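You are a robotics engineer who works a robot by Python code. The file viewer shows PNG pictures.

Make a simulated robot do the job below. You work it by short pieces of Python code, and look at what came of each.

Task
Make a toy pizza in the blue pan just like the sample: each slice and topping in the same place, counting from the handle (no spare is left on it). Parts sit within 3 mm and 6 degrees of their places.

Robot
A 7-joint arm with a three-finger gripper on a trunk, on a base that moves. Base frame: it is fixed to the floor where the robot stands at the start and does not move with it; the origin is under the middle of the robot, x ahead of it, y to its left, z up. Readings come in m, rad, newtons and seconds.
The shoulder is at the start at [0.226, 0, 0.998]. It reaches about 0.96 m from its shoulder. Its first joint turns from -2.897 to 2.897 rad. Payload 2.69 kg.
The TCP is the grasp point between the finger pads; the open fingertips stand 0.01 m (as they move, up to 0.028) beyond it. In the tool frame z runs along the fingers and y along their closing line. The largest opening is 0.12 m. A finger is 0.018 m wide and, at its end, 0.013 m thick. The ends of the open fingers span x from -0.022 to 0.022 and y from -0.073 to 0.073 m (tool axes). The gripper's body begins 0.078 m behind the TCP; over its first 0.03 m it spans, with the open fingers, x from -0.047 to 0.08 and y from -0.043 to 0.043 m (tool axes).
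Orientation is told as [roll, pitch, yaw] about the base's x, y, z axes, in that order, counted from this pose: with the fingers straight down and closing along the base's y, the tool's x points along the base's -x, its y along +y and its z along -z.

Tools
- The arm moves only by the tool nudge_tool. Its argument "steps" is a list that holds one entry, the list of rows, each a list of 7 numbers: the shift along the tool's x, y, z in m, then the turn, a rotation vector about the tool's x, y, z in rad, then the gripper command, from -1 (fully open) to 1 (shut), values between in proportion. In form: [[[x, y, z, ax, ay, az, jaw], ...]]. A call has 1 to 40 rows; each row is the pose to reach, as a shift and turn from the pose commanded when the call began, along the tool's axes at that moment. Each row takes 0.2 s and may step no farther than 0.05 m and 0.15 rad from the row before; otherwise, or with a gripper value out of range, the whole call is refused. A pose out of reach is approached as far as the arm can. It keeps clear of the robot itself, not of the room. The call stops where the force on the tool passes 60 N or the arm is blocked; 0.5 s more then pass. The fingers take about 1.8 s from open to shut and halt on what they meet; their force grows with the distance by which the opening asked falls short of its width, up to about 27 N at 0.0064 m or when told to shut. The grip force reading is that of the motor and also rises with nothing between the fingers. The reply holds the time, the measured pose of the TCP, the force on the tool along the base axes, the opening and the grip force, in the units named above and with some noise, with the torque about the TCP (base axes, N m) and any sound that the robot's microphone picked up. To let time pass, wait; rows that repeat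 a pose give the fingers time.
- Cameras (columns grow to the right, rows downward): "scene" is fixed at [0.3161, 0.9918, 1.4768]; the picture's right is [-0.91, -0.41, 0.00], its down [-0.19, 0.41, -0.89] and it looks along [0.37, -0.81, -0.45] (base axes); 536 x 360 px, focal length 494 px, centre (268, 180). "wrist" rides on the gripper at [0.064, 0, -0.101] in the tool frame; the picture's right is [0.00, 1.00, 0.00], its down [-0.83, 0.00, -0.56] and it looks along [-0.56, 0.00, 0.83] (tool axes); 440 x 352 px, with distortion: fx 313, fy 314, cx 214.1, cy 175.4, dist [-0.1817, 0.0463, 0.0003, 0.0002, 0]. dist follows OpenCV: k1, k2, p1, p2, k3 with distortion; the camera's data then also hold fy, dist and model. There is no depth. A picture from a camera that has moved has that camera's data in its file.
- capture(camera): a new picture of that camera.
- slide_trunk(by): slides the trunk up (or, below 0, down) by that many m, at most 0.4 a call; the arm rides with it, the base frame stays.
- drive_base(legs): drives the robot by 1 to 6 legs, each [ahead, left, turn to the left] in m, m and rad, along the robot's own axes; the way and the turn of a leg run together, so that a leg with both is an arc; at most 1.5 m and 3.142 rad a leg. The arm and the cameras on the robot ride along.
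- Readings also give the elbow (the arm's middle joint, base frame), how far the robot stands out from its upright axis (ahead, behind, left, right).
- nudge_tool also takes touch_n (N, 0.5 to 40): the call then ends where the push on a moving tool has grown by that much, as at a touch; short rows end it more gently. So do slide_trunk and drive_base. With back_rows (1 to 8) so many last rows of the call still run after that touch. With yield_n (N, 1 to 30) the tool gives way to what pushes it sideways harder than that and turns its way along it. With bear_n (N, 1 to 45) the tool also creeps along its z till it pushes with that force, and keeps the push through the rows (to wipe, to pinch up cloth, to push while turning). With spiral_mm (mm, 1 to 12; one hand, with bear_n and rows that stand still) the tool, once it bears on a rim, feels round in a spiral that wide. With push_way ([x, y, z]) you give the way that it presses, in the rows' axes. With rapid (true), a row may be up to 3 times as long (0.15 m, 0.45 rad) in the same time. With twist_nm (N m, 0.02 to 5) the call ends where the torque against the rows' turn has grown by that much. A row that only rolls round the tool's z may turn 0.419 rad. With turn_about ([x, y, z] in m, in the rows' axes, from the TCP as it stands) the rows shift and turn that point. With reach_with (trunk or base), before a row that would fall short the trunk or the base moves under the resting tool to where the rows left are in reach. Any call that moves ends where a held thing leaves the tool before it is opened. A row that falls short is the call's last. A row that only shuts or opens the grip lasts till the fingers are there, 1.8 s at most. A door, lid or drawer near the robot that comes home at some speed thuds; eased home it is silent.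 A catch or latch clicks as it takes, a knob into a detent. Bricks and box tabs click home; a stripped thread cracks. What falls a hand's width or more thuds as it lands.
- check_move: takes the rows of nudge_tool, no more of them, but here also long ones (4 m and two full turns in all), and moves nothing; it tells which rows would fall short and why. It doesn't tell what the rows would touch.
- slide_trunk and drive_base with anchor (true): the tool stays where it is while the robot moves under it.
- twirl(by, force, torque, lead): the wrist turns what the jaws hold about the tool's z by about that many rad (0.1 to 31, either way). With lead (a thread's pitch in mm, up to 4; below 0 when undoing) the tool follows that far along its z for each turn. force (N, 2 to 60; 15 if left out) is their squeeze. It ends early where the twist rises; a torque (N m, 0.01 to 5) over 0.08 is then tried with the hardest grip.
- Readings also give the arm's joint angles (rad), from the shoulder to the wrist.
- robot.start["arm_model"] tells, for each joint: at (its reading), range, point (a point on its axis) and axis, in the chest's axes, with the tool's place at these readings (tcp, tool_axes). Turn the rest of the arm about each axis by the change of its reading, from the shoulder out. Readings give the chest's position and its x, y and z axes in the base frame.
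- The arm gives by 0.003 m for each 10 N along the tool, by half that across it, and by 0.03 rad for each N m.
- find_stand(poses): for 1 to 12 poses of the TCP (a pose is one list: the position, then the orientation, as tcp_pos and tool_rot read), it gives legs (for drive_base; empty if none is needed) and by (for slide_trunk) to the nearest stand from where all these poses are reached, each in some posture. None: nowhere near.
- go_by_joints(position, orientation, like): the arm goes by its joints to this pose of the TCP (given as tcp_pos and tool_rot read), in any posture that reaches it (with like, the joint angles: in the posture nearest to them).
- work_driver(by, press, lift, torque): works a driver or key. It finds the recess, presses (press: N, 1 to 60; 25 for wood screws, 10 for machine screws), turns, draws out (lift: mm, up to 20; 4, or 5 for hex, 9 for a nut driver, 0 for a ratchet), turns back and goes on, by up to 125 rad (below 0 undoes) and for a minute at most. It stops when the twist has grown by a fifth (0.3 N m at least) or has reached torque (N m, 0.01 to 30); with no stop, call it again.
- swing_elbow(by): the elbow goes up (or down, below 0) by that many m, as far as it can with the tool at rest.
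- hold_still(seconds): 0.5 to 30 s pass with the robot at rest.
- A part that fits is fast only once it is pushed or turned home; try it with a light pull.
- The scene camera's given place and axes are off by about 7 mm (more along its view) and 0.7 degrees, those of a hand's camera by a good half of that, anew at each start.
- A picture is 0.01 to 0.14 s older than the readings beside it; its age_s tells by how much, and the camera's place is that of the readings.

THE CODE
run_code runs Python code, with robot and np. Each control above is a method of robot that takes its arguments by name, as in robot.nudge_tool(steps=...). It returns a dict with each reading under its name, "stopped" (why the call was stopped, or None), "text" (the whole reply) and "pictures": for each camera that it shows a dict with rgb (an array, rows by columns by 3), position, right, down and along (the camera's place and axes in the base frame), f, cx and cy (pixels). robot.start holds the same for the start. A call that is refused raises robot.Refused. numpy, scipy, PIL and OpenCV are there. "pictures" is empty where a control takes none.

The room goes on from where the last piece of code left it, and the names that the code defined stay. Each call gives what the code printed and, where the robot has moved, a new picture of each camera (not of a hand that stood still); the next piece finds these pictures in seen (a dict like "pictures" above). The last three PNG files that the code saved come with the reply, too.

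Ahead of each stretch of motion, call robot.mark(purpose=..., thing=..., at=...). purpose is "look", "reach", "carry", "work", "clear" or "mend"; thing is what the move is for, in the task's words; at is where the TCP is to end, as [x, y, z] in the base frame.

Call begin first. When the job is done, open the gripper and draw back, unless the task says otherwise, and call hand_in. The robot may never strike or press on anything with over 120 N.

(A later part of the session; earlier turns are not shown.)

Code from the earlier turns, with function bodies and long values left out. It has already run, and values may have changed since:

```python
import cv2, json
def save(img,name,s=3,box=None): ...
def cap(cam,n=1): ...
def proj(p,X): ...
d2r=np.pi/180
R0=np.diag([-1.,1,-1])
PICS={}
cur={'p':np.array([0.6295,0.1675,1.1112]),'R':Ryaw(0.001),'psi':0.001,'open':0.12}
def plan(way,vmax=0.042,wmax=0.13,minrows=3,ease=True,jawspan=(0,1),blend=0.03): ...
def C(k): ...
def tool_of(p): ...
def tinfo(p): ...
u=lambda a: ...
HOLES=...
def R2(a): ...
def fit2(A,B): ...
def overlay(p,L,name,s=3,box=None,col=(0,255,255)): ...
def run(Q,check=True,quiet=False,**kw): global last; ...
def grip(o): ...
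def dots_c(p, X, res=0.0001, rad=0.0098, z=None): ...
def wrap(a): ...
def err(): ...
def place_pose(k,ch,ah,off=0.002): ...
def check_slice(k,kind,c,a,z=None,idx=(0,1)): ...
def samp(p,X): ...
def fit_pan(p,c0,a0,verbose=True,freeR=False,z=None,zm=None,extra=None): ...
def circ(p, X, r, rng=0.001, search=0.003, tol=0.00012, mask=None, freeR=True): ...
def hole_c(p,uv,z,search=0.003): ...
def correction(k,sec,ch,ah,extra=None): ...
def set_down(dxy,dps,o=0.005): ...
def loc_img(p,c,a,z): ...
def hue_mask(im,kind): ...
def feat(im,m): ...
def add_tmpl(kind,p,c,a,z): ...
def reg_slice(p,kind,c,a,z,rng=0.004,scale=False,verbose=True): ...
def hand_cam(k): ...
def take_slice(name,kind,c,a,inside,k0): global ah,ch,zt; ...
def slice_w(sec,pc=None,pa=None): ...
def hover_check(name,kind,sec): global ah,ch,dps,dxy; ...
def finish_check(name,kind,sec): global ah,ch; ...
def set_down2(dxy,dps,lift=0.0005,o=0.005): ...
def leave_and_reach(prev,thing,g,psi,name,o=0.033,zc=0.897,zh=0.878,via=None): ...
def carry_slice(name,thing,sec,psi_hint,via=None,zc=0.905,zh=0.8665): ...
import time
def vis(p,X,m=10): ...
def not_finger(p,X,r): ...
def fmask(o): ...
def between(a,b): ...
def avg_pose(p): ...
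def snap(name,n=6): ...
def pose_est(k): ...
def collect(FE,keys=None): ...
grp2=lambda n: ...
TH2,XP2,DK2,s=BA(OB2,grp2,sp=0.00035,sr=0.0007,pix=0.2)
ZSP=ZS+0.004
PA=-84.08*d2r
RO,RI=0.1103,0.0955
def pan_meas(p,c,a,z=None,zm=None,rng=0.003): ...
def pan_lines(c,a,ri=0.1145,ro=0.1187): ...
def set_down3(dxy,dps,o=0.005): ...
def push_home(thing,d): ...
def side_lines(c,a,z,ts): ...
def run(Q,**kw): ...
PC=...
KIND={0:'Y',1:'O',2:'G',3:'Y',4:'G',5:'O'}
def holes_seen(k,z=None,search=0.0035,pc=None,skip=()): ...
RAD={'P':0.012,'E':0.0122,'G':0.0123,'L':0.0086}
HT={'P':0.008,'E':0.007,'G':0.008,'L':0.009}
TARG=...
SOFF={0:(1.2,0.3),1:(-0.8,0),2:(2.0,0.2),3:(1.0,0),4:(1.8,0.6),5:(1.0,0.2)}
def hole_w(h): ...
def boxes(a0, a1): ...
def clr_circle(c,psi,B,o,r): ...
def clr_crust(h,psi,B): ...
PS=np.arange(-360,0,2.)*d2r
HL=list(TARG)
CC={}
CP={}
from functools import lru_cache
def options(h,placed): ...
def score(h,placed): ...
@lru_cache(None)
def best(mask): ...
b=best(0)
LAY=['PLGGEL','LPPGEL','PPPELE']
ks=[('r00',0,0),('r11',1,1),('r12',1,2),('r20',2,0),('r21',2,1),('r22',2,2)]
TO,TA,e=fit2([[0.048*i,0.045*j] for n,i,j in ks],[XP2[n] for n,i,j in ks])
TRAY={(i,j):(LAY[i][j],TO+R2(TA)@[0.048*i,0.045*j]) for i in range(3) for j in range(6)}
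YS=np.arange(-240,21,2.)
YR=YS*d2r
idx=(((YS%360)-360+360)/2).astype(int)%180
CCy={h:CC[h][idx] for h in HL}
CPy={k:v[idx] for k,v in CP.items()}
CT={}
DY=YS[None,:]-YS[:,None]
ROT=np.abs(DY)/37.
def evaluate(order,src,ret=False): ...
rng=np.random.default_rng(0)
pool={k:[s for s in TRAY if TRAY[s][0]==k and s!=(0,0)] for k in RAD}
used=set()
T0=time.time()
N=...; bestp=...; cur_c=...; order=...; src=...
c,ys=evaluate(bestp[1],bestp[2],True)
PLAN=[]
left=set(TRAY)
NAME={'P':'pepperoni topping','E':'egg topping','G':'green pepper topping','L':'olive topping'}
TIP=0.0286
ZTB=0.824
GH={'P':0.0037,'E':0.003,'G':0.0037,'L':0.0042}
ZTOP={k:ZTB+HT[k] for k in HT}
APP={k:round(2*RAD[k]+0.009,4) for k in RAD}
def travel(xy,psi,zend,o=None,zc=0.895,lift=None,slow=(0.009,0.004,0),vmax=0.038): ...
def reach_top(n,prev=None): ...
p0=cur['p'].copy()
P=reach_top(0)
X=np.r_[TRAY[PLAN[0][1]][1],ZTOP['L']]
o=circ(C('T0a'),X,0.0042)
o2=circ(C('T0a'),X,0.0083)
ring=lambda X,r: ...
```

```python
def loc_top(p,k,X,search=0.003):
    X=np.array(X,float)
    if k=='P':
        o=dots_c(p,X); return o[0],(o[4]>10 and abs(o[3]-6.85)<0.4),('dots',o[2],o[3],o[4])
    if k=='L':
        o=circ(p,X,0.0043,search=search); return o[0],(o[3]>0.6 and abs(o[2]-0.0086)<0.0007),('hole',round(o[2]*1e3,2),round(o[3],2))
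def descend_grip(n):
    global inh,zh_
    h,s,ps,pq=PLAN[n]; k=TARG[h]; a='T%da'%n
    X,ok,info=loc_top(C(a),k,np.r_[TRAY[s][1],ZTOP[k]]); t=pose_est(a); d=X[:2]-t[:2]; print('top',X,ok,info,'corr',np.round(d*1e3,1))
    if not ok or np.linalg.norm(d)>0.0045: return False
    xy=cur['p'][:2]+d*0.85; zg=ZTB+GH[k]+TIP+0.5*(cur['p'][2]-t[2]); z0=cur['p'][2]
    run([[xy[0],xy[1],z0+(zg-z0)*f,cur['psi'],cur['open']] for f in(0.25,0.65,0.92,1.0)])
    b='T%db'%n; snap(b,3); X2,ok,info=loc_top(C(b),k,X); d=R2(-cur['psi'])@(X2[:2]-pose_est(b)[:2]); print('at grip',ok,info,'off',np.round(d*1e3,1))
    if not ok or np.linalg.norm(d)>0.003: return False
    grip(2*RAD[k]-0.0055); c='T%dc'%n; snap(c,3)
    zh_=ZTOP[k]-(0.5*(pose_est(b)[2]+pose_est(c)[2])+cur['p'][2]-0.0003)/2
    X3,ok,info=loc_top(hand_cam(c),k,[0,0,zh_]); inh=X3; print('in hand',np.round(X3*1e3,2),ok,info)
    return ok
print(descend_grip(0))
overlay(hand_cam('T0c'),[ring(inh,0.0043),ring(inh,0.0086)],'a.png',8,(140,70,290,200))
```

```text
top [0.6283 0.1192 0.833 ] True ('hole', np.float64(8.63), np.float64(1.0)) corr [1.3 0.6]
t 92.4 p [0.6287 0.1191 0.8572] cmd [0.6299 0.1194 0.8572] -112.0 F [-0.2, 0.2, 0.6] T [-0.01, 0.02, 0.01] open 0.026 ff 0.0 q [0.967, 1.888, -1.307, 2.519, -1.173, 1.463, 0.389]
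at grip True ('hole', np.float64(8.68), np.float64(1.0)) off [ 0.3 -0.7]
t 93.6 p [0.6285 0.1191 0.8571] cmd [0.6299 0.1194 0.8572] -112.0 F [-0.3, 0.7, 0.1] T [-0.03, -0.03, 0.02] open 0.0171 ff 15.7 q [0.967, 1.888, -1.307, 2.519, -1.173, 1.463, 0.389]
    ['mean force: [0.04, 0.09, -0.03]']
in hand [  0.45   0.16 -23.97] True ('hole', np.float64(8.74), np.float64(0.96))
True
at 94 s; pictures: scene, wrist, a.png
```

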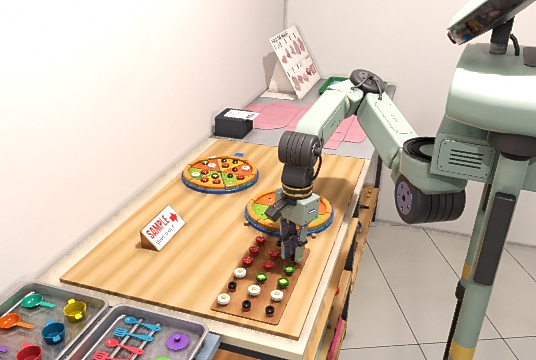

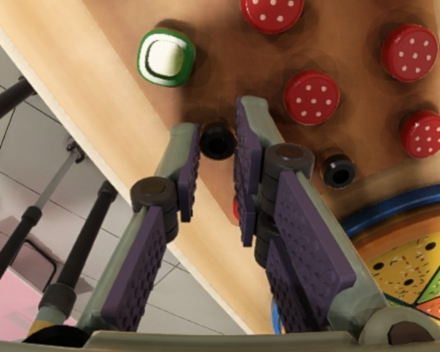

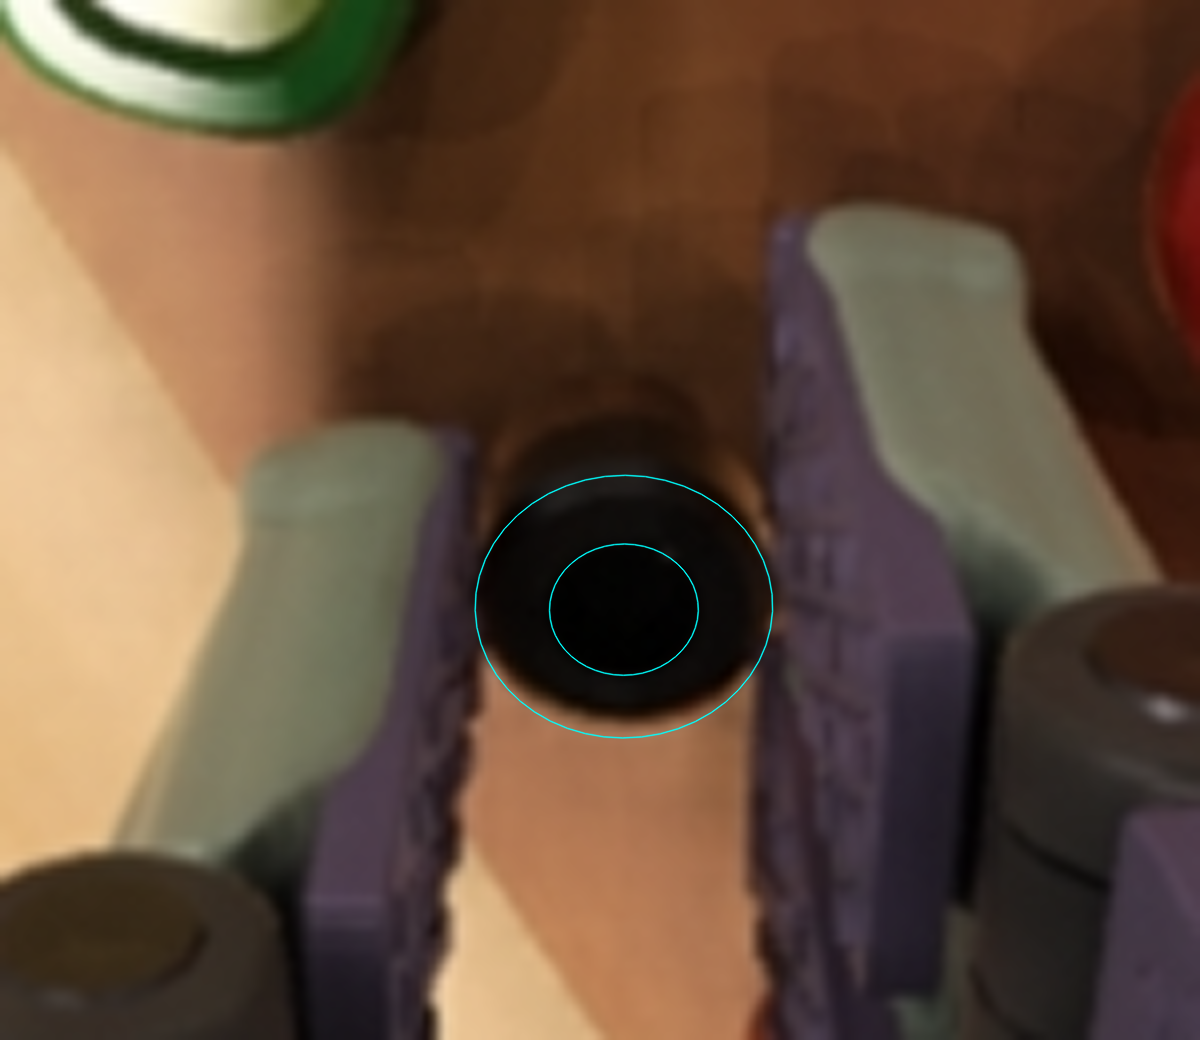

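```python
HW={h:hole_w(h) for h in HL}; DONE=[]
def carry_top(n,gap=0.014):
    h,s,ps,pq=PLAN[n]; k=TARG[h]; xy=HW[h]-R2(pq)@inh[:2]; zseat=ZSP+HT[k]-zh_
    robot.mark(purpose='carry',thing=NAME[k],at=[xy[0],xy[1],zseat])
    p0=cur['p'].copy(); o0=cur['open']; zc=0.897; xy=xy+[0.0014,0]; ze=zseat+gap
    Q0=[[p0[0],p0[1],p0[2]+dz,cur['psi'],o0] for dz in(0.003,0.010)]
    keep=cur['p'].copy(); cur['p']=np.array(Q0[-1][:3])
    way=[([p0[0],p0[1],zc],cur['psi'],o0),([xy[0],xy[1],zc],pq,o0),([xy[0],xy[1],min(ze+0.003,zc-0.004)],pq,o0)]
    Q=plan(way,vmax=0.036,blend=0.014); cur['p']=keep
    r=run(np.r_[Q0,Q,[[xy[0],xy[1],ze,pq,o0]]]); snap('T%dd'%n); return zseat
zseat=carry_top(0,0.028); print(zseat)
X3,ok,info=loc_top(hand_cam('T0d'),'L',inh); print('in hand',np.round(X3*1e3,2),ok,info)
hs=holes_seen('T0d')
for h,o in hs.items(): print(h,o[0][:2],np.round((o[0][:2]-HW[h])*1e3,2),round(o[2]*1e3,2),o[3])
print(tinfo(PICS['T0d']))
overlay(C('T0d'),[ring(np.r_[HW[h],ZSP],0.0039) for h in HL],'a.png',3)
Sx=cap('scene',8); save(Sx['rgb'],'b.png',12,(260,150,340,230))
```

```text
t 97.1 p [ 0.7116 -0.158   0.8873] cmd [ 0.7132 -0.1583  0.8879] -78.0 F [0.1, 0.0, 0.0] T [-0.01, 0.02, 0.02] open 0.0171 ff 15.8 q [1.609, 1.775, -1.311, 2.164, -1.258, 1.665, -1.185]
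0.8598685640121039
in hand [  0.42   0.17 -23.97] True ('hole', np.float64(8.77), np.float64(0.96))
(0, 0) [ 0.7275 -0.1228] [0.06 0.2 ] 7.89 1.0
(0, 2) [ 0.7122 -0.1587] [0.17 0.08] 7.94 1.0
(1, 0) [ 0.7617 -0.1003] [0.31 0.08] 8.01 1.0
(1, 1) [ 0.7927 -0.1141] [0.36 0.08] 7.96 1.0
(5, 0) [ 0.6882 -0.1088] [0.57 0.31] 8.29 0.8333333333333334
(5, 1) [ 0.6607 -0.1286] [0.49 0.35] 8.18 0.8194444444444444
(array([ 0.7119, -0.1589,  0.8876]), array([  0.1202,  -0.1195, -77.8637]))
at 97 s; pictures: scene, wrist, a.png, b.png
```

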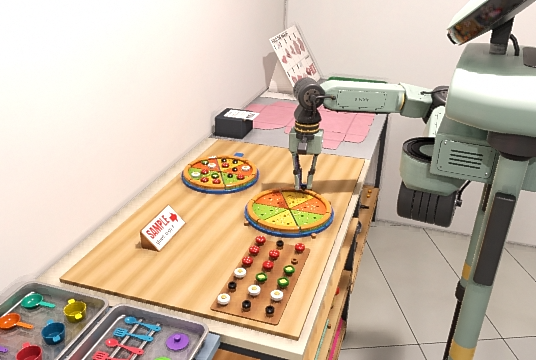

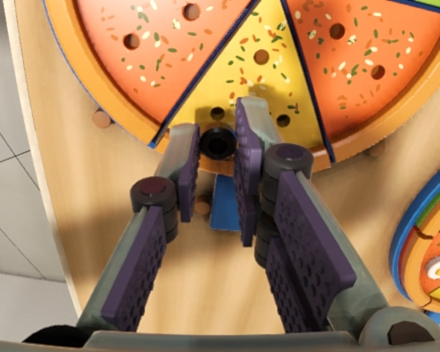

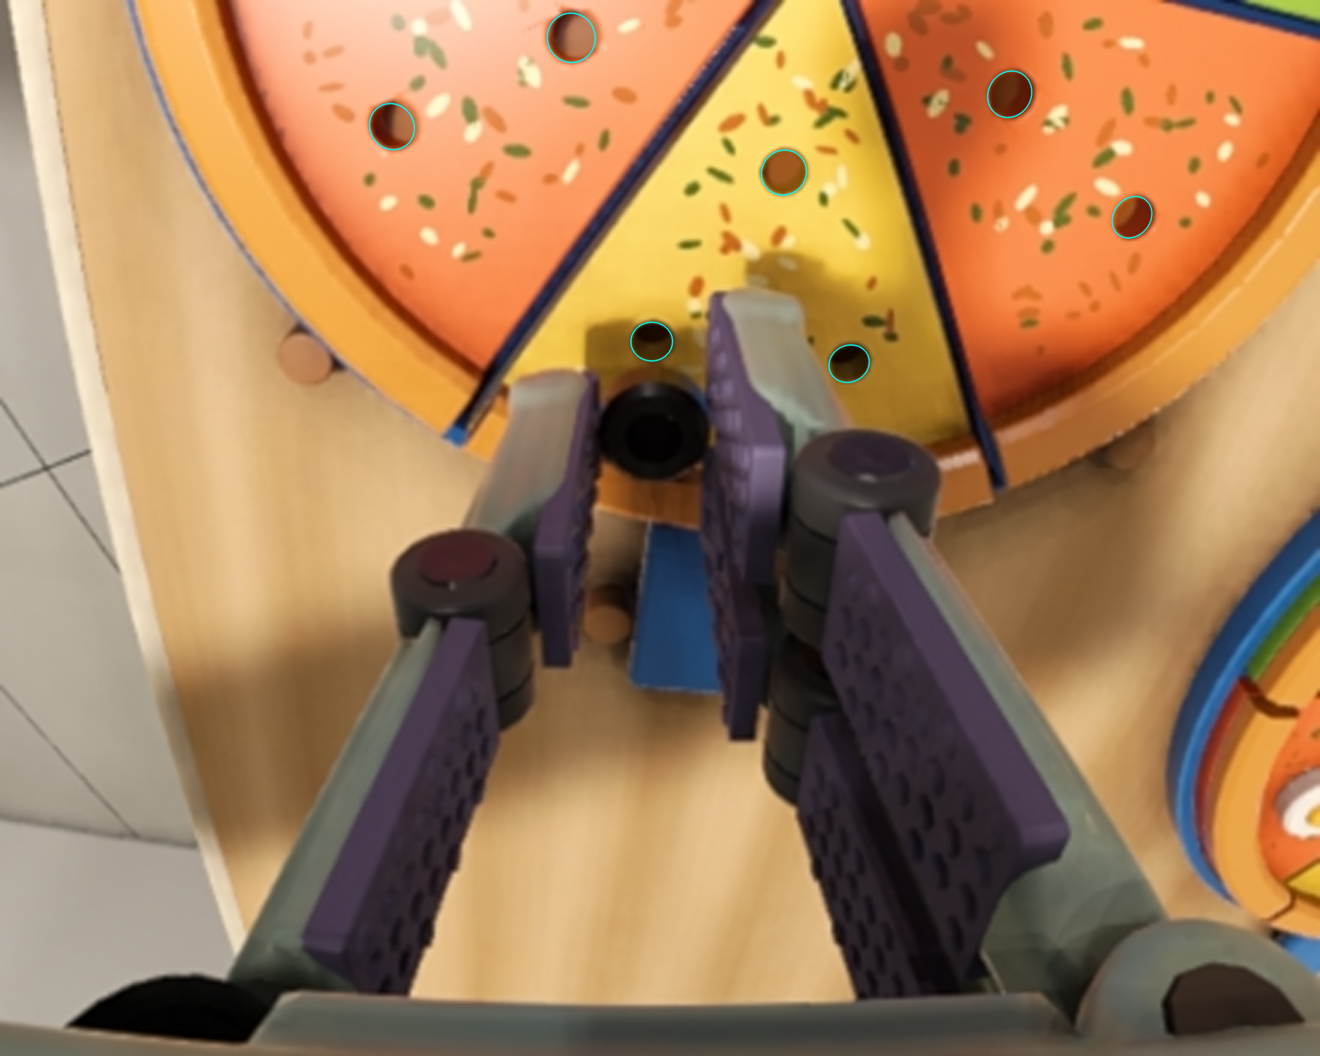

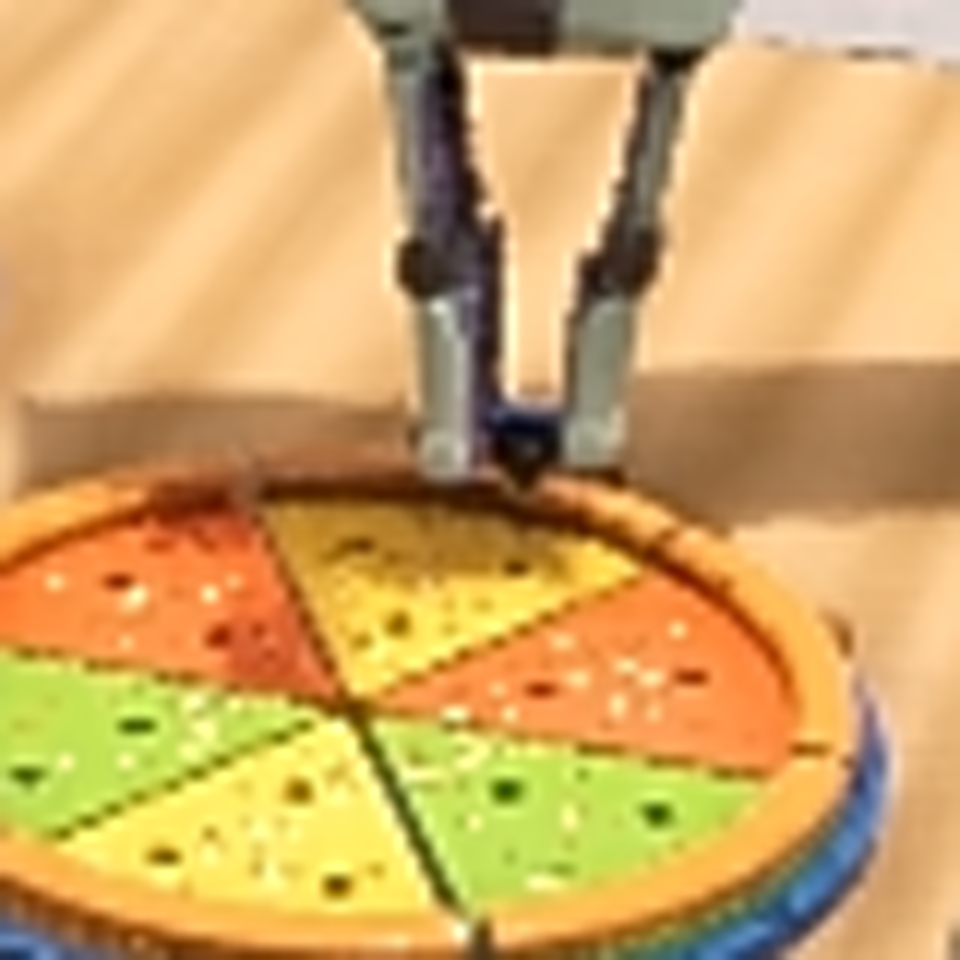

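```python
def insert(d,zseat,touch=3,zend=None):
    x,y=cur['p'][:2]+d; z0=cur['p'][2]; zend=zseat-0.0035 if zend is None else zend
    zs=list(np.arange(z0-0.004,zseat+0.0095,-0.005))+list(np.arange(min(zseat+0.009,z0-0.001),zend-1e-6,-0.0018))
    return run([[x,y,z,cur['psi'],cur['open']] for z in zs],touch_n=touch)
def hole_err(k,h,verbose=True):
    # where the target hole is, seen from the held topping, in this picture
    hs=holes_seen(k,skip=DONE+([h] if pose_est(k)[2]<0.88 else [])); t,R=tool_of(PICS[k]); tp=t+(R@R0.T)@np.r_[inh[:2],inh[2]-0.012]
    if not hs: print('no holes'); return None
    w=np.array([(3 if g==h else 1 if g[0]==h[0] else 0.4)/(0.0015+np.linalg.norm(HW[g]-HW[h])**2)*o[3]**4 for g,o in hs.items()]); D=np.array([o[0][:2]-HW[g] for g,o in hs.items()])
    sh=(w[:,None]*D).sum(0)/w.sum(); e=HW[h]+sh-tp[:2]
    if verbose: print('holes',{g:np.round(dd*1e3,1).tolist() for g,dd in zip(hs,D)},'-> shift needed',np.round(e*1e3,2),'z',round(t[2],4))
    return e
for h,o in hs.items(): HW[h]=o[0][:2]-[0.0002,0.0001]
e=hole_err('T0d',(0,2))
r=insert(e*0.7,zseat); snap('T0e'); print('above seat mm',(pose_est('T0e')[2]-zseat)*1e3); e=hole_err('T0e',(0,2))
X3,ok,info=loc_top(hand_cam('T0e'),'L',inh); print('in hand',np.round(X3*1e3,2),ok,info)
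save(PICS['T0e']['rgb'],'a.png',6,(110,20,330,200))
```

```text
holes {(0, 0): [0.2, 0.1], (0, 2): [0.2, 0.1], (1, 0): [0.2, 0.1], (1, 1): [0.2, 0.1], (5, 0): [0.2, 0.1], (5, 1): [0.2, 0.1]} -> shift needed [-0.06  0.7 ] z 0.8876
t 99.8 p [ 0.7122 -0.1578  0.8597] cmd [ 0.7131 -0.1578  0.8597] -78.0 F [-0.9, 0.2, 1.4] T [0.02, -0.03, -0.03] open 0.0171 ff 16.3 q [1.607, 1.744, -1.37, 2.192, -1.316, 1.63, -1.173]
    ["stopped in row 10: the force on the tool changed by as much as was asked; the commanded pose now lies on the row's line, as far along as the tool got"]
above seat mm -0.11233119922271495
holes {(0, 0): [0.1, -0.6], (1, 0): [-0.1, -0.6], (1, 1): [-0.1, -0.6], (5, 0): [-0.1, -0.6], (5, 1): [0.0, -0.7]} -> shift needed [-0.39 -0.52] z 0.8598
in hand [  0.4    0.19 -23.97] True ('hole', np.float64(8.77), np.float64(0.94))
at 100 s; pictures: scene, wrist, a.png
```

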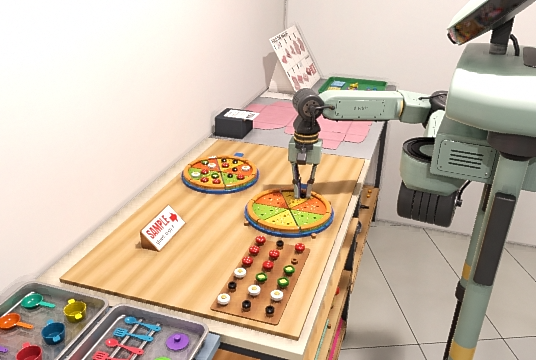

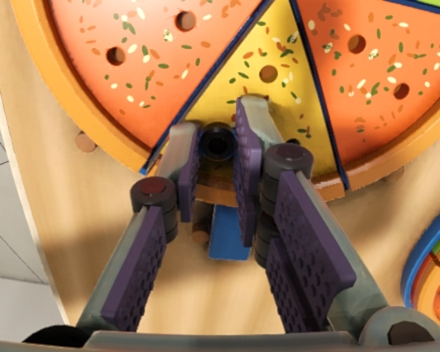

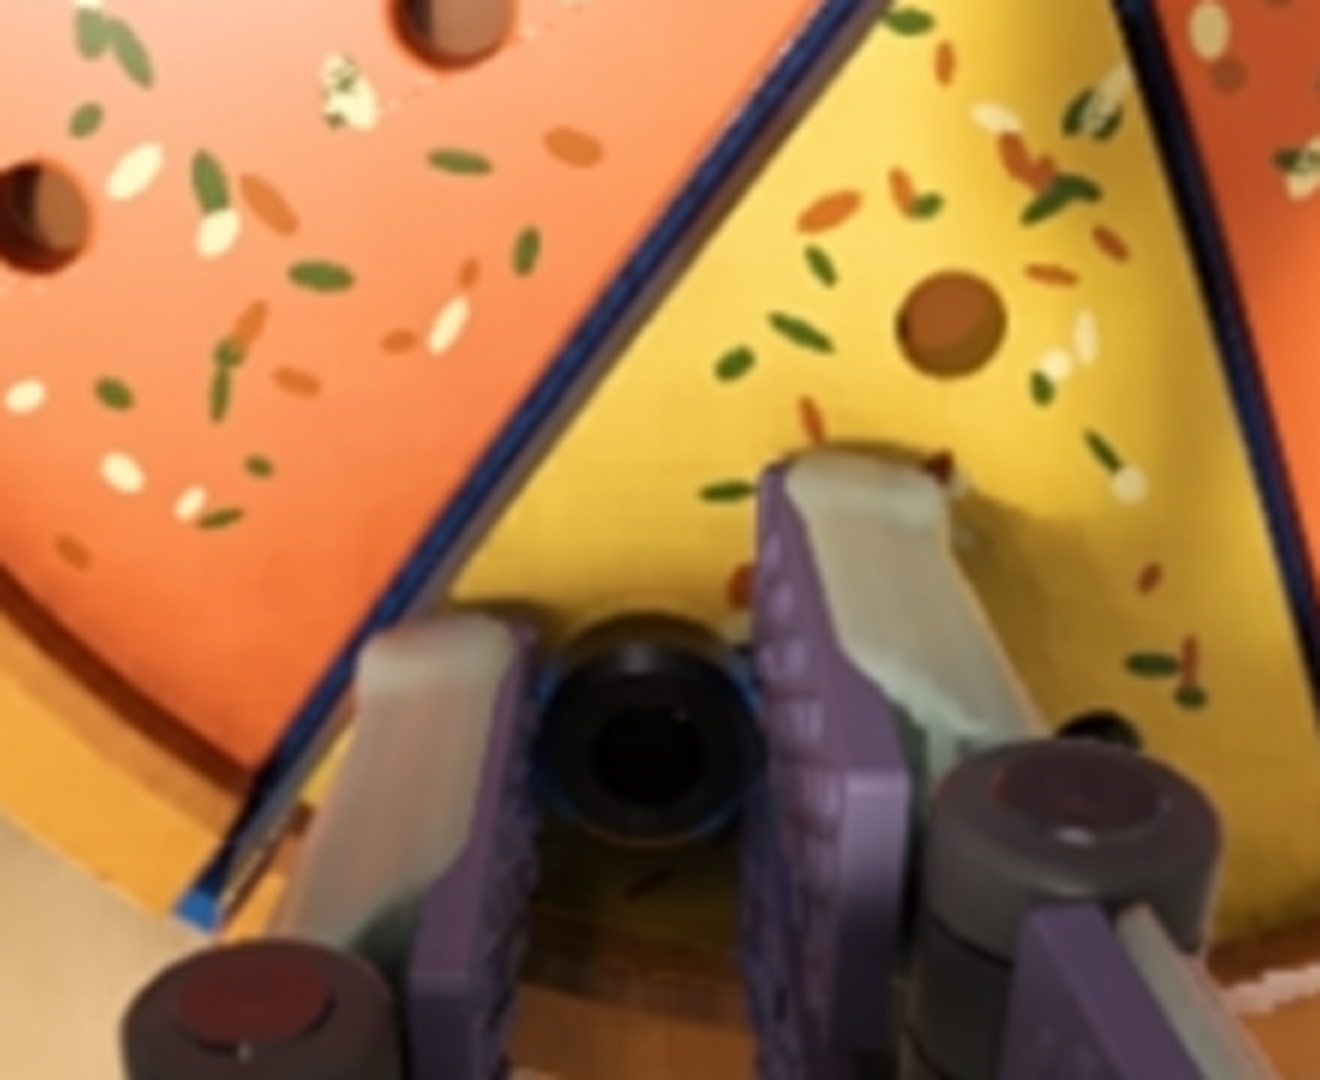

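```python
def release(n,extra=0.006):
    h=PLAN[n][0]; p0=cur['p'].copy(); robot.mark(purpose='clear',thing=NAME[TARG[h]],at=[p0[0],p0[1],0.885])
    grip(last['opening']+extra); DONE.append(h); snap('T%df'%n,3)
def reach_top(n):
    h,s,ps,pq=PLAN[n]; k=TARG[h]; X=TRAY[s][1]
    robot.mark(purpose='reach',thing=NAME[k],at=[X[0],X[1],ZTB+GH[k]+TIP])
    p0=cur['p'].copy(); o0=cur['open']; xy=X+[0.0012,0]; zc=0.889
    Q0=[[p0[0],p0[1],p0[2]+dz,cur['psi'],o0] for dz in(0.004,0.012)]
    cur['p']=np.array(Q0[-1][:3]); Q=plan([([p0[0],p0[1],zc],cur['psi'],o0),([xy[0],xy[1],zc],ps,o0),([xy[0],xy[1],0.873],ps,o0)],vmax=0.038,blend=0.014); cur['p']=p0
    if abs(APP[k]-o0)>=0.003: Q[1:,4]=APP[k]
    run(np.r_[Q0,Q]); return snap('T%da'%n)
release(0); save(PICS['T0f']['rgb'],'a.png',6,(110,20,330,200))
P=reach_top(1); save(P['rgb'],'b.png',3)
```

```text
t 100.7 p [ 0.7122 -0.1578  0.8596] cmd [ 0.7131 -0.1578  0.8597] -78.0 F [0.9, -0.2, -0.3] T [-0.03, 0.03, 0.01] open 0.0233 ff 0.2 q [1.607, 1.744, -1.37, 2.192, -1.316, 1.63, -1.173]
    ['mean force: [-0.1, -0.15, 0.11]']
t 103.7 p [0.723  0.1285 0.8742] cmd [0.7247 0.129  0.873 ] -86.0 F [-0.4, 0.0, 1.1] T [0.0, 0.02, 0.0] open 0.0331 ff 0.0 q [0.869, 1.859, -1.37, 2.232, -1.223, 1.545, -0.255]
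at 104 s; pictures: scene, wrist, a.png, b.png
```

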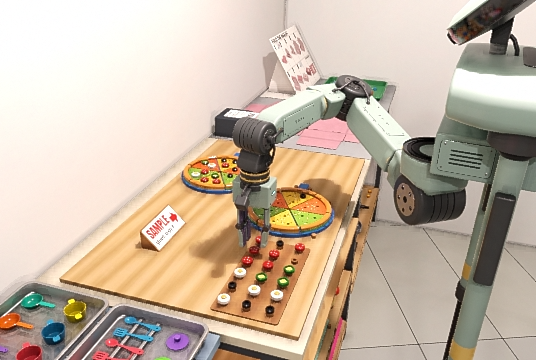

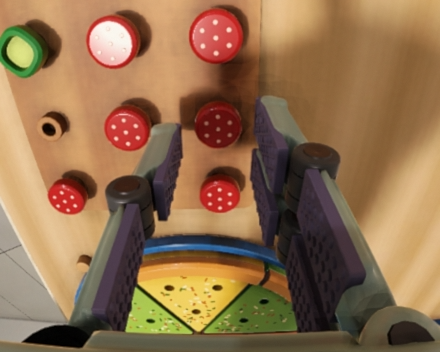

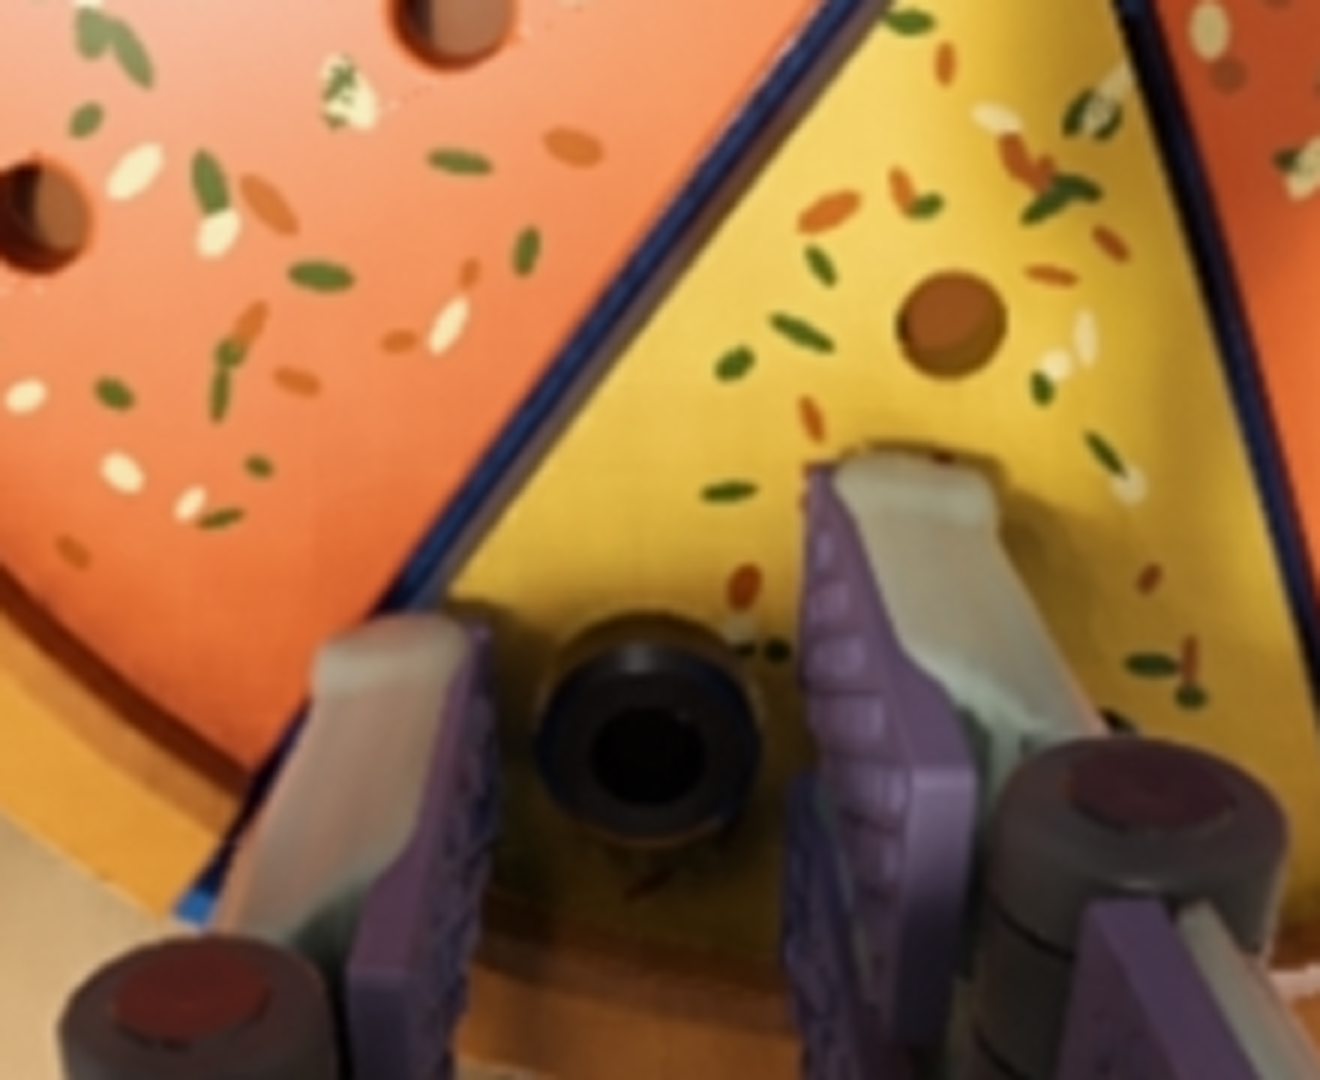

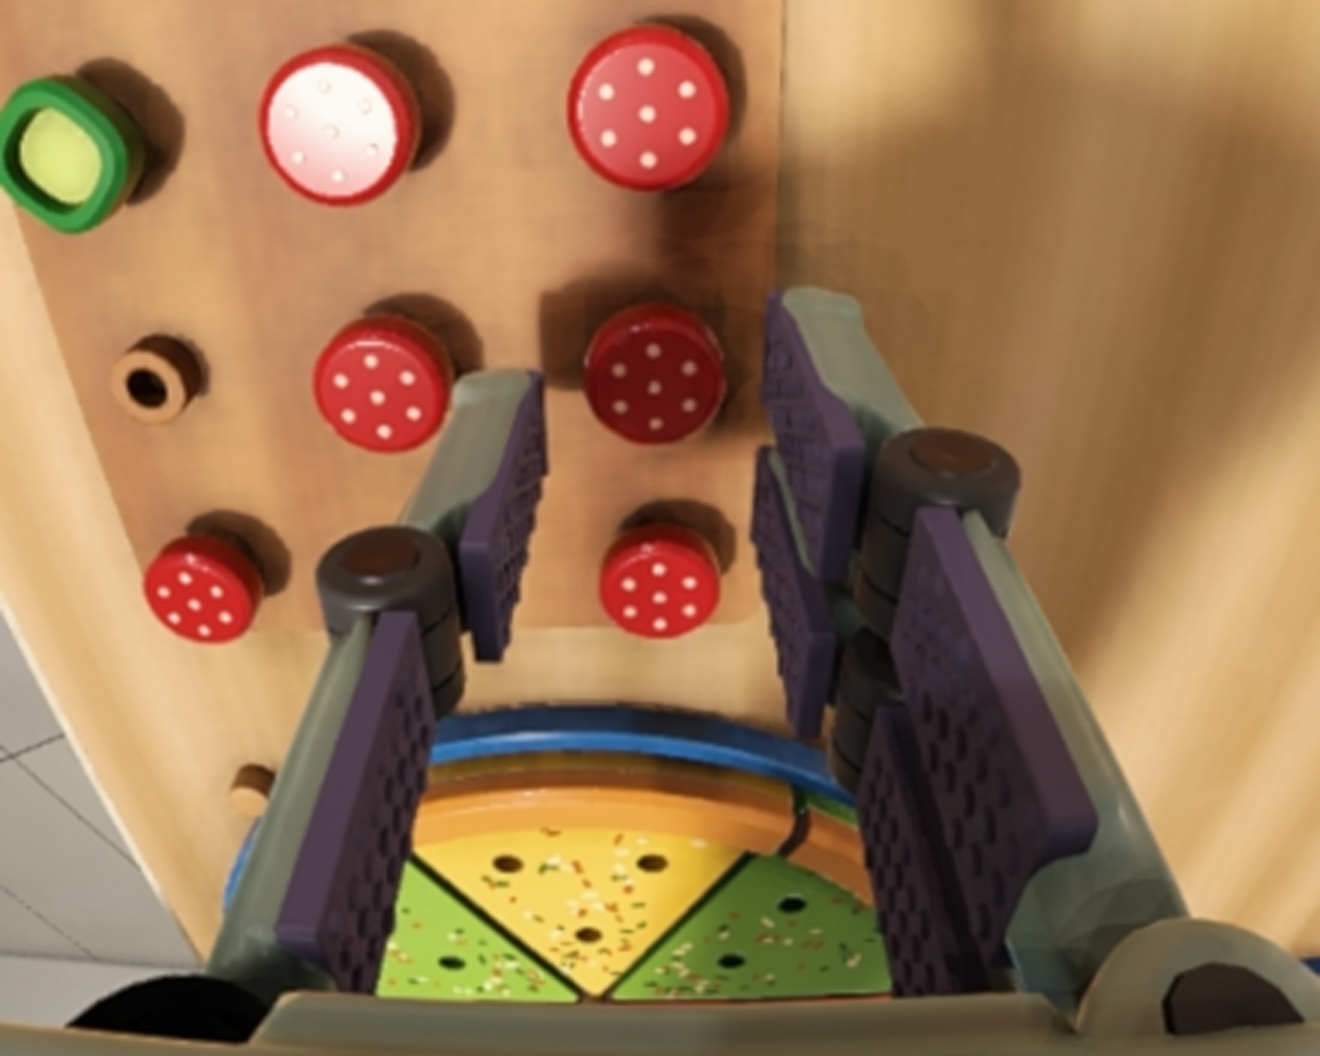

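```python
def pizza_obs(k,h=None,skip=()):
    # holes (and placed pepperoni / olives) seen in this picture, against the map
    p=C(k); p['open']=PICS[k]['open']; out={}; t=pose_est(k)
    held=None
    if h is not None:
        R=tool_of(PICS[k])[1]@R0.T; r=RAD[TARG[h]]+0.0005
        P=np.array([t+R@np.r_[inh[:2]+r*u(a),inh[2]+dz] for a in np.linspace(0,2*np.pi,24) for dz in(0,-HT[TARG[h]])]); held=cv2.convexHull(proj(p,P).astype(np.float32))
    occ=[cv2.convexHull(proj(p,np.array([np.r_[HW[g]+RAD[TARG[g]]*u(a),ZSP+dz] for a in np.linspace(0,2*np.pi,24) for dz in(0,HT[TARG[g]])])).astype(np.float32)) for g in DONE if vis(p,np.r_[HW[g],ZSP],-40)]
    for g in HL:
        if g in DONE or g in skip: continue
        X=np.r_[HW[g],ZSP]
        if not(vis(p,X,5) and not_finger(p,X,0.0042)): continue
        uv=proj(p,ring(X,0.003))[::4]
        if any(cv2.pointPolygonTest(o,tuple(map(float,q)),False)>=0 for o in occ+([held] if held is not None else []) for q in uv): continue
        o=circ(p,X,0.0039,search=0.003)
        if o[3]>0.7 and abs(o[2]-0.0079)<0.0005 and np.linalg.norm(X-p['position'])<0.24: out[g]=o
    return out
def hole_err(k,h,update=True):
    hs=pizza_obs(k,h); t,R=tool_of(PICS[k]); tp=t+(R@R0.T)@np.r_[inh[:2],inh[2]-0.012]
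    if not hs: print('no holes'); return None
    D={g:o[0][:2]-HW[g] for g,o in hs.items()}
    w=np.array([(10 if g==h else 4 if g[0]==h[0] else 1 if g in SEEN and h in SEEN else .3)/(0.0015+np.linalg.norm(HW[g]-HW[h])**2)*hs[g][3]**4 for g in D]); A=np.array(list(D.values()))
    sh=(w[:,None]*A).sum(0)/w.sum(); e=HW[h]+sh-tp[:2]
    print('holes',{g:np.round(dd*1e3,1).tolist() for g,dd in D.items()},'-> shift needed',np.round(e*1e3,2),'z',round(t[2],4))
    if update:
        ref=[D[g] for g in D if g in SEEN]; com=np.median(ref,0) if ref else np.median(A,0)*0.5
        for s in {g[0] for g in D}:
            ds=np.mean([D[g] for g in D if g[0]==s],0)-com
            for g in HL:
                if g[0]==s: HW[g]=HW[g]+(D[g]-com if g in D else ds)*(0.6 if g in SEEN else 1); SEEN.add(g)
    return e
SEEN={g for g in HL if g[0] in(0,1,5)}
def hover_top(n,gap=0.022):
    global zseat,inh,e_h
    h=PLAN[n][0]; k=TARG[h]; zseat=carry_top(n,gap); d='T%dd'%n
    X3,ok,info=loc_top(hand_cam(d),k,inh); print('in hand',np.round(X3*1e3,2),ok,info)
    if not ok or np.linalg.norm(X3-inh)>0.0012: print('HAND CHECK FAILED'); return False
    inh=X3; e_h=hole_err(d,h)
    overlay(C(d),[ring(np.r_[HW[g],ZSP],0.0039) for g in HL if vis(C(d),np.r_[HW[g],ZSP])],'a.png',3)
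    return e_h is not None and np.linalg.norm(e_h)<0.004
def seat_top(n,gain=0.75):
    h=PLAN[n][0]; k=TARG[h]; insert(e_h*gain,zseat); return seat_check(n)
def seat_check(n):
    global e_h
    h=PLAN[n][0]; k=TARG[h]; e='T%de'%n; snap(e); up=pose_est(e)[2]-zseat; print('above seat mm',round(up*1e3,1))
    X3,ok,info=loc_top(hand_cam(e),k,inh); print('in hand',np.round(X3*1e3,2),ok,info); e_h=hole_err(e,h,update=False)
    save(PICS[e]['rgb'],'b.png',5,(90,10,350,220))
    return up<0.0015 and ok and np.linalg.norm(X3-inh)<0.001
if descend_grip(1) and hover_top(1): print(seat_top(1))
```

```text
top [0.7234 0.1281 0.832 ] True ('dots', np.float64(35.8), np.float64(6.83), np.float64(50.7)) corr [ 0.5 -0. ]
t 104.6 p [0.7238 0.1288 0.856 ] cmd [0.7252 0.129  0.856 ] -86.0 F [0.5, 0.0, 0.1] T [0.01, -0.03, -0.01] open 0.0331 ff 0.1 q [0.866, 1.84, -1.41, 2.244, -1.262, 1.522, -0.253]
at grip True ('dots', np.float64(35.4), np.float64(6.74), np.float64(47.1)) off [-0.7 -0.6]
t 105.8 p [0.7237 0.1289 0.8561] cmd [0.7252 0.129  0.856 ] -86.0 F [-2.1, -0.7, 0.7] T [0.0, 0.08, -0.02] open 0.0235 ff 15.3 q [0.864, 1.841, -1.412, 2.241, -1.258, 1.524, -0.244]
    ['mean force: [-1.11, -0.6, 0.11]']
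in hand [ -0.87   0.05 -23.96] True ('dots', np.float64(2.1), np.float64(6.84), np.float64(39.9))
t 108.5 p [ 0.6976 -0.0125  0.8822] cmd [ 0.6979 -0.0126  0.8809] -86.0 F [-0.2, -0.4, 0.4] T [0.04, 0.0, -0.02] open 0.0235 ff 15.9 q [1.316, 1.749, -1.257, 2.347, -1.222, 1.66, -0.56]
in hand [ -0.88   0.08 -23.96] True ('dots', np.float64(2.1), np.float64(6.82), np.float64(34.2))
holes {(2, 1): [-0.0, -0.8]} -> shift needed [-0.47 -0.36] z 0.8816
t 110.9 p [ 0.6972 -0.0125  0.86  ] cmd [ 0.6975 -0.0129  0.86  ] -86.0 F [0.0, -0.2, 0.5] T [-0.01, -0.04, 0.01] open 0.0235 ff 15.5 q [1.318, 1.726, -1.309, 2.37, -1.274, 1.634, -0.553]
    ["stopped in row 9: the force on the tool changed by as much as was asked; the commanded pose now lies on the row's line, as far along as the tool got"]
above seat mm 1.6
in hand [ -0.88   0.09 -23.96] True ('dots', np.float64(2.0), np.float64(6.81), np.float64(38.6))
holes {(0, 0): [0.3, 0.0], (2, 1): [0.3, 0.1], (5, 0): [-0.2, 0.3]} -> shift needed [ 0.13 -0.13] z 0.8604
False
at 111 s; pictures: scene, wrist, a.png, b.png
```

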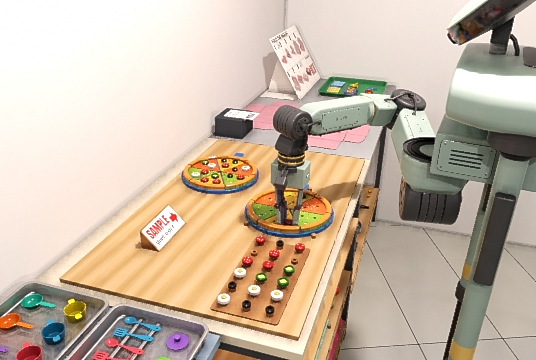

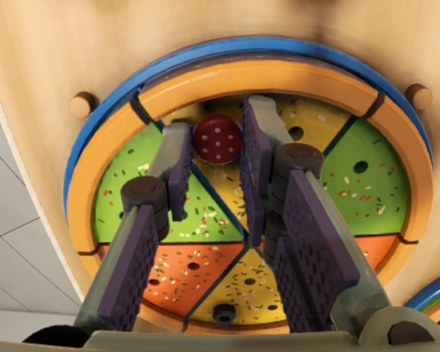

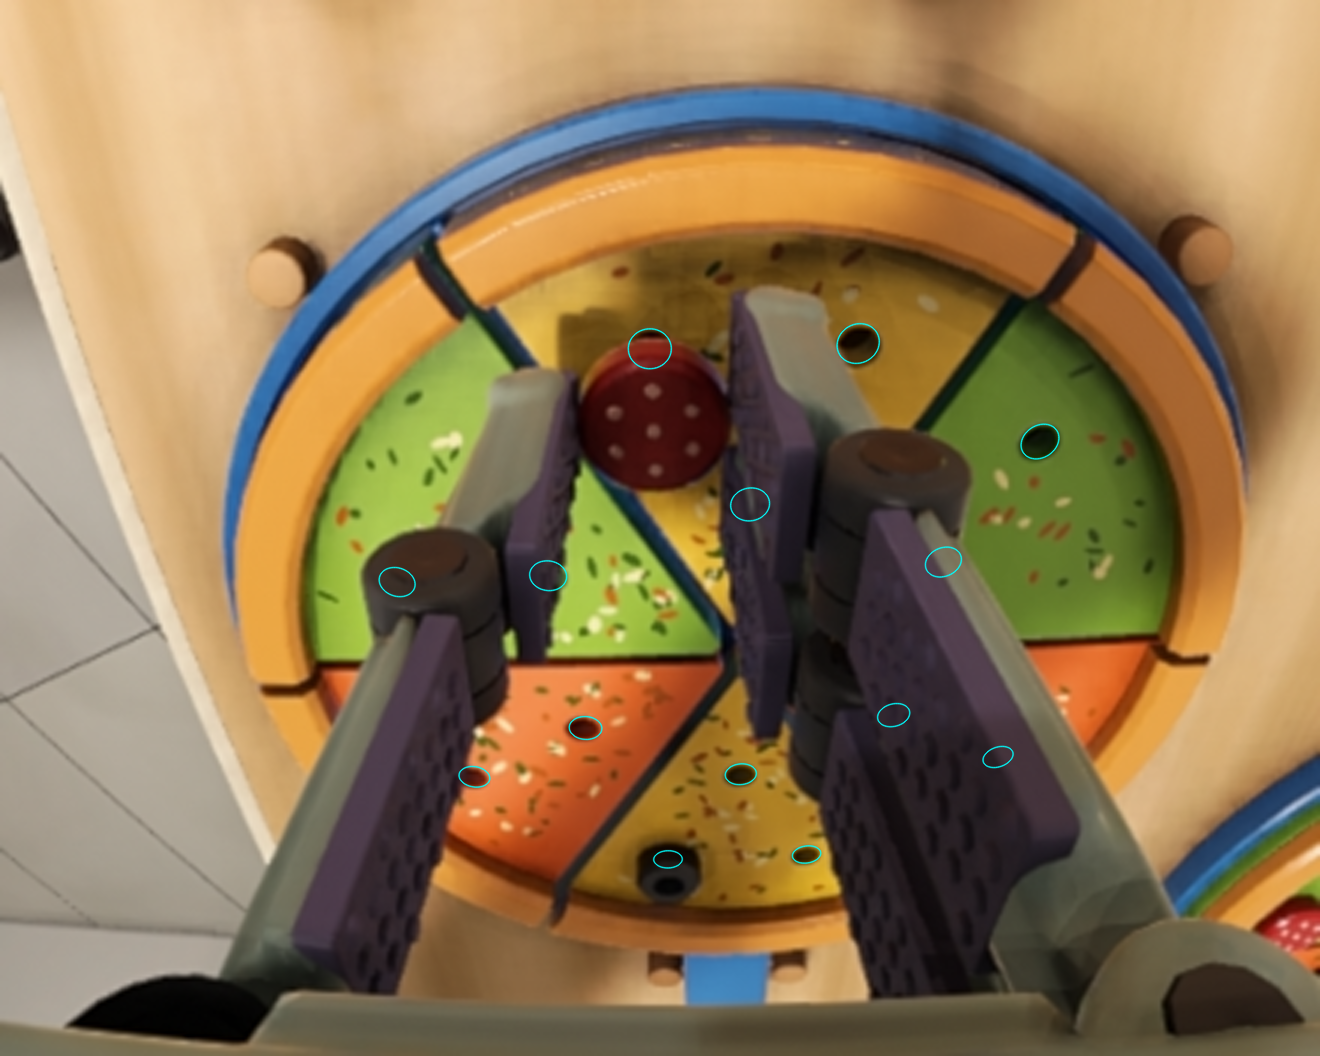

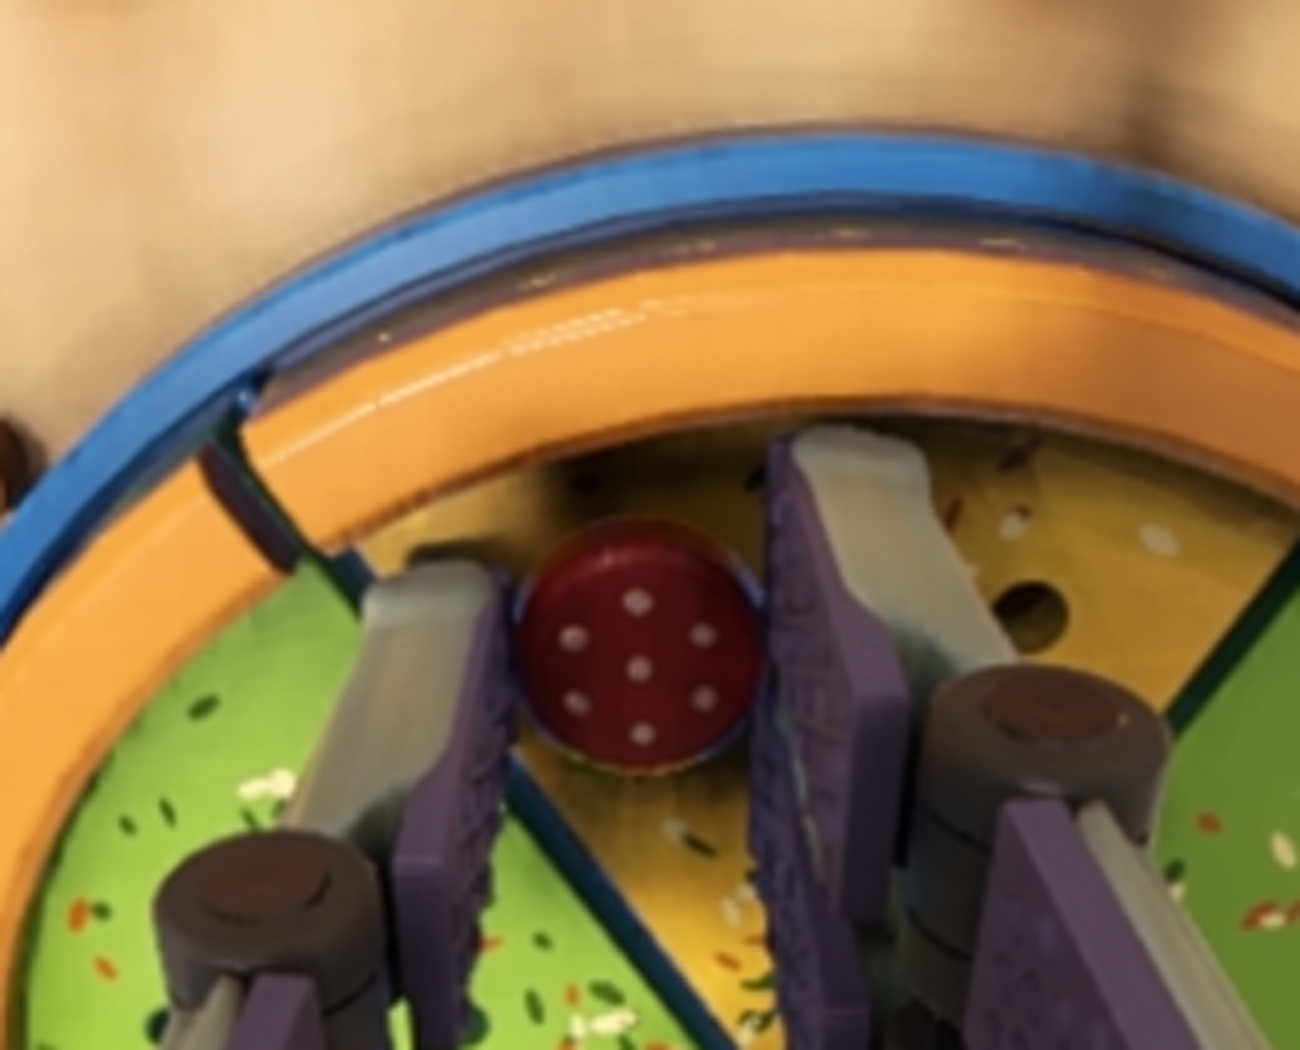

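```python
def release(n,extra=0.006):
    h=PLAN[n][0]; k=TARG[h]; p0=cur['p'].copy(); robot.mark(purpose='clear',thing=NAME[k],at=[p0[0],p0[1],0.885])
    grip(last['opening']+extra); DONE.append(h); f='T%df'%n; snap(f,3)
    X3,ok,info=loc_top(hand_cam(f),k,inh); print('after release moved',np.round((X3-inh)[:2]*1e3,2),ok,info)
    return ok and np.linalg.norm(X3-inh)<0.002
if release(1):
    reach_top(2)
    if descend_grip(2) and hover_top(2): print(seat_top(2))
```

```text
t 111.4 p [ 0.6972 -0.0125  0.86  ] cmd [ 0.6975 -0.0129  0.86  ] -86.0 F [1.3, 0.2, 0.0] T [-0.04, 0.01, -0.02] open 0.0298 ff 0.1 q [1.318, 1.726, -1.309, 2.37, -1.274, 1.634, -0.553]
    ['mean force: [0.08, 0.17, 0.09]']
after release moved [0.   0.17] True ('dots', np.float64(1.9), np.float64(6.8), np.float64(43.2))
t 113.8 p [0.6706 0.1677 0.8725] cmd [0.6723 0.1687 0.873 ] -74.0 F [0.5, 0.1, 0.5] T [0.02, 0.01, 0.02] open 0.0328 ff 0.1 q [0.77, 1.881, -1.339, 2.335, -1.194, 1.518, -0.258]
top [0.6706 0.1685 0.832 ] True ('dots', np.float64(35.9), np.float64(6.79), np.float64(50.4)) corr [-0.4  0.7]
t 114.8 p [0.6707 0.1696 0.8567] cmd [0.6719 0.1693 0.8567] -74.0 F [-0.2, -0.4, 1.1] T [-0.03, 0.02, 0.02] open 0.0328 ff 0.1 q [0.764, 1.866, -1.381, 2.351, -1.234, 1.494, -0.246]
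at grip True ('dots', np.float64(36.3), np.float64(6.83), np.float64(46.5)) off [ 0.3 -0. ]
t 115.6 p [0.6707 0.1696 0.8566] cmd [0.6719 0.1693 0.8567] -74.0 F [0.4, -0.1, -0.2] T [0.01, 0.01, 0.03] open 0.0235 ff 18.0 q [0.764, 1.866, -1.381, 2.351, -1.234, 1.494, -0.246]
    ['mean force: [0.07, -0.22, 0.23]']
in hand [  0.42   0.24 -24.4 ] True ('dots', np.float64(50.1), np.float64(6.75), np.float64(39.3))
t 118.9 p [ 0.7277 -0.1223  0.8813] cmd [ 0.7283 -0.1225  0.8813] -74.0 F [-0.8, -0.3, -0.3] T [-0.01, -0.01, 0.0] open 0.0235 ff 17.7 q [1.506, 1.759, -1.323, 2.173, -1.274, 1.665, -1.143]
in hand [  0.37   0.22 -24.4 ] True ('dots', np.float64(49.9), np.float64(6.75), np.float64(34.5))
holes {(1, 0): [0.6, -0.2], (1, 1): [0.7, -0.3], (2, 0): [0.5, -0.1], (5, 0): [0.3, -0.1], (5, 1): [0.4, -0.2]} -> shift needed [-0.36  0.67] z 0.8821
t 121.5 p [ 0.7272 -0.1202  0.8601] cmd [ 0.7281 -0.122   0.8601] -74.0 F [0.3, 0.4, 1.3] T [-0.02, -0.03, 0.04] open 0.0235 ff 17.6 q [1.508, 1.735, -1.368, 2.196, -1.319, 1.637, -1.134]
    ["stopped in row 9: the force on the tool changed by as much as was asked; the commanded pose now lies on the row's line, as far along as the tool got"]
above seat mm 0.7
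in hand [  0.41   0.22 -24.4 ] True ('dots', np.float64(50.2), np.float64(6.77), np.float64(35.1))
holes {(1, 0): [0.3, 0.8], (1, 1): [0.3, 0.8], (2, 0): [0.2, 0.8], (5, 0): [0.2, 0.8], (5, 1): [0.2, 0.8]} -> shift needed [ 0.21 -0.24] z 0.86
True
at 121 s; pictures: scene, wrist, a.png, b.png
```

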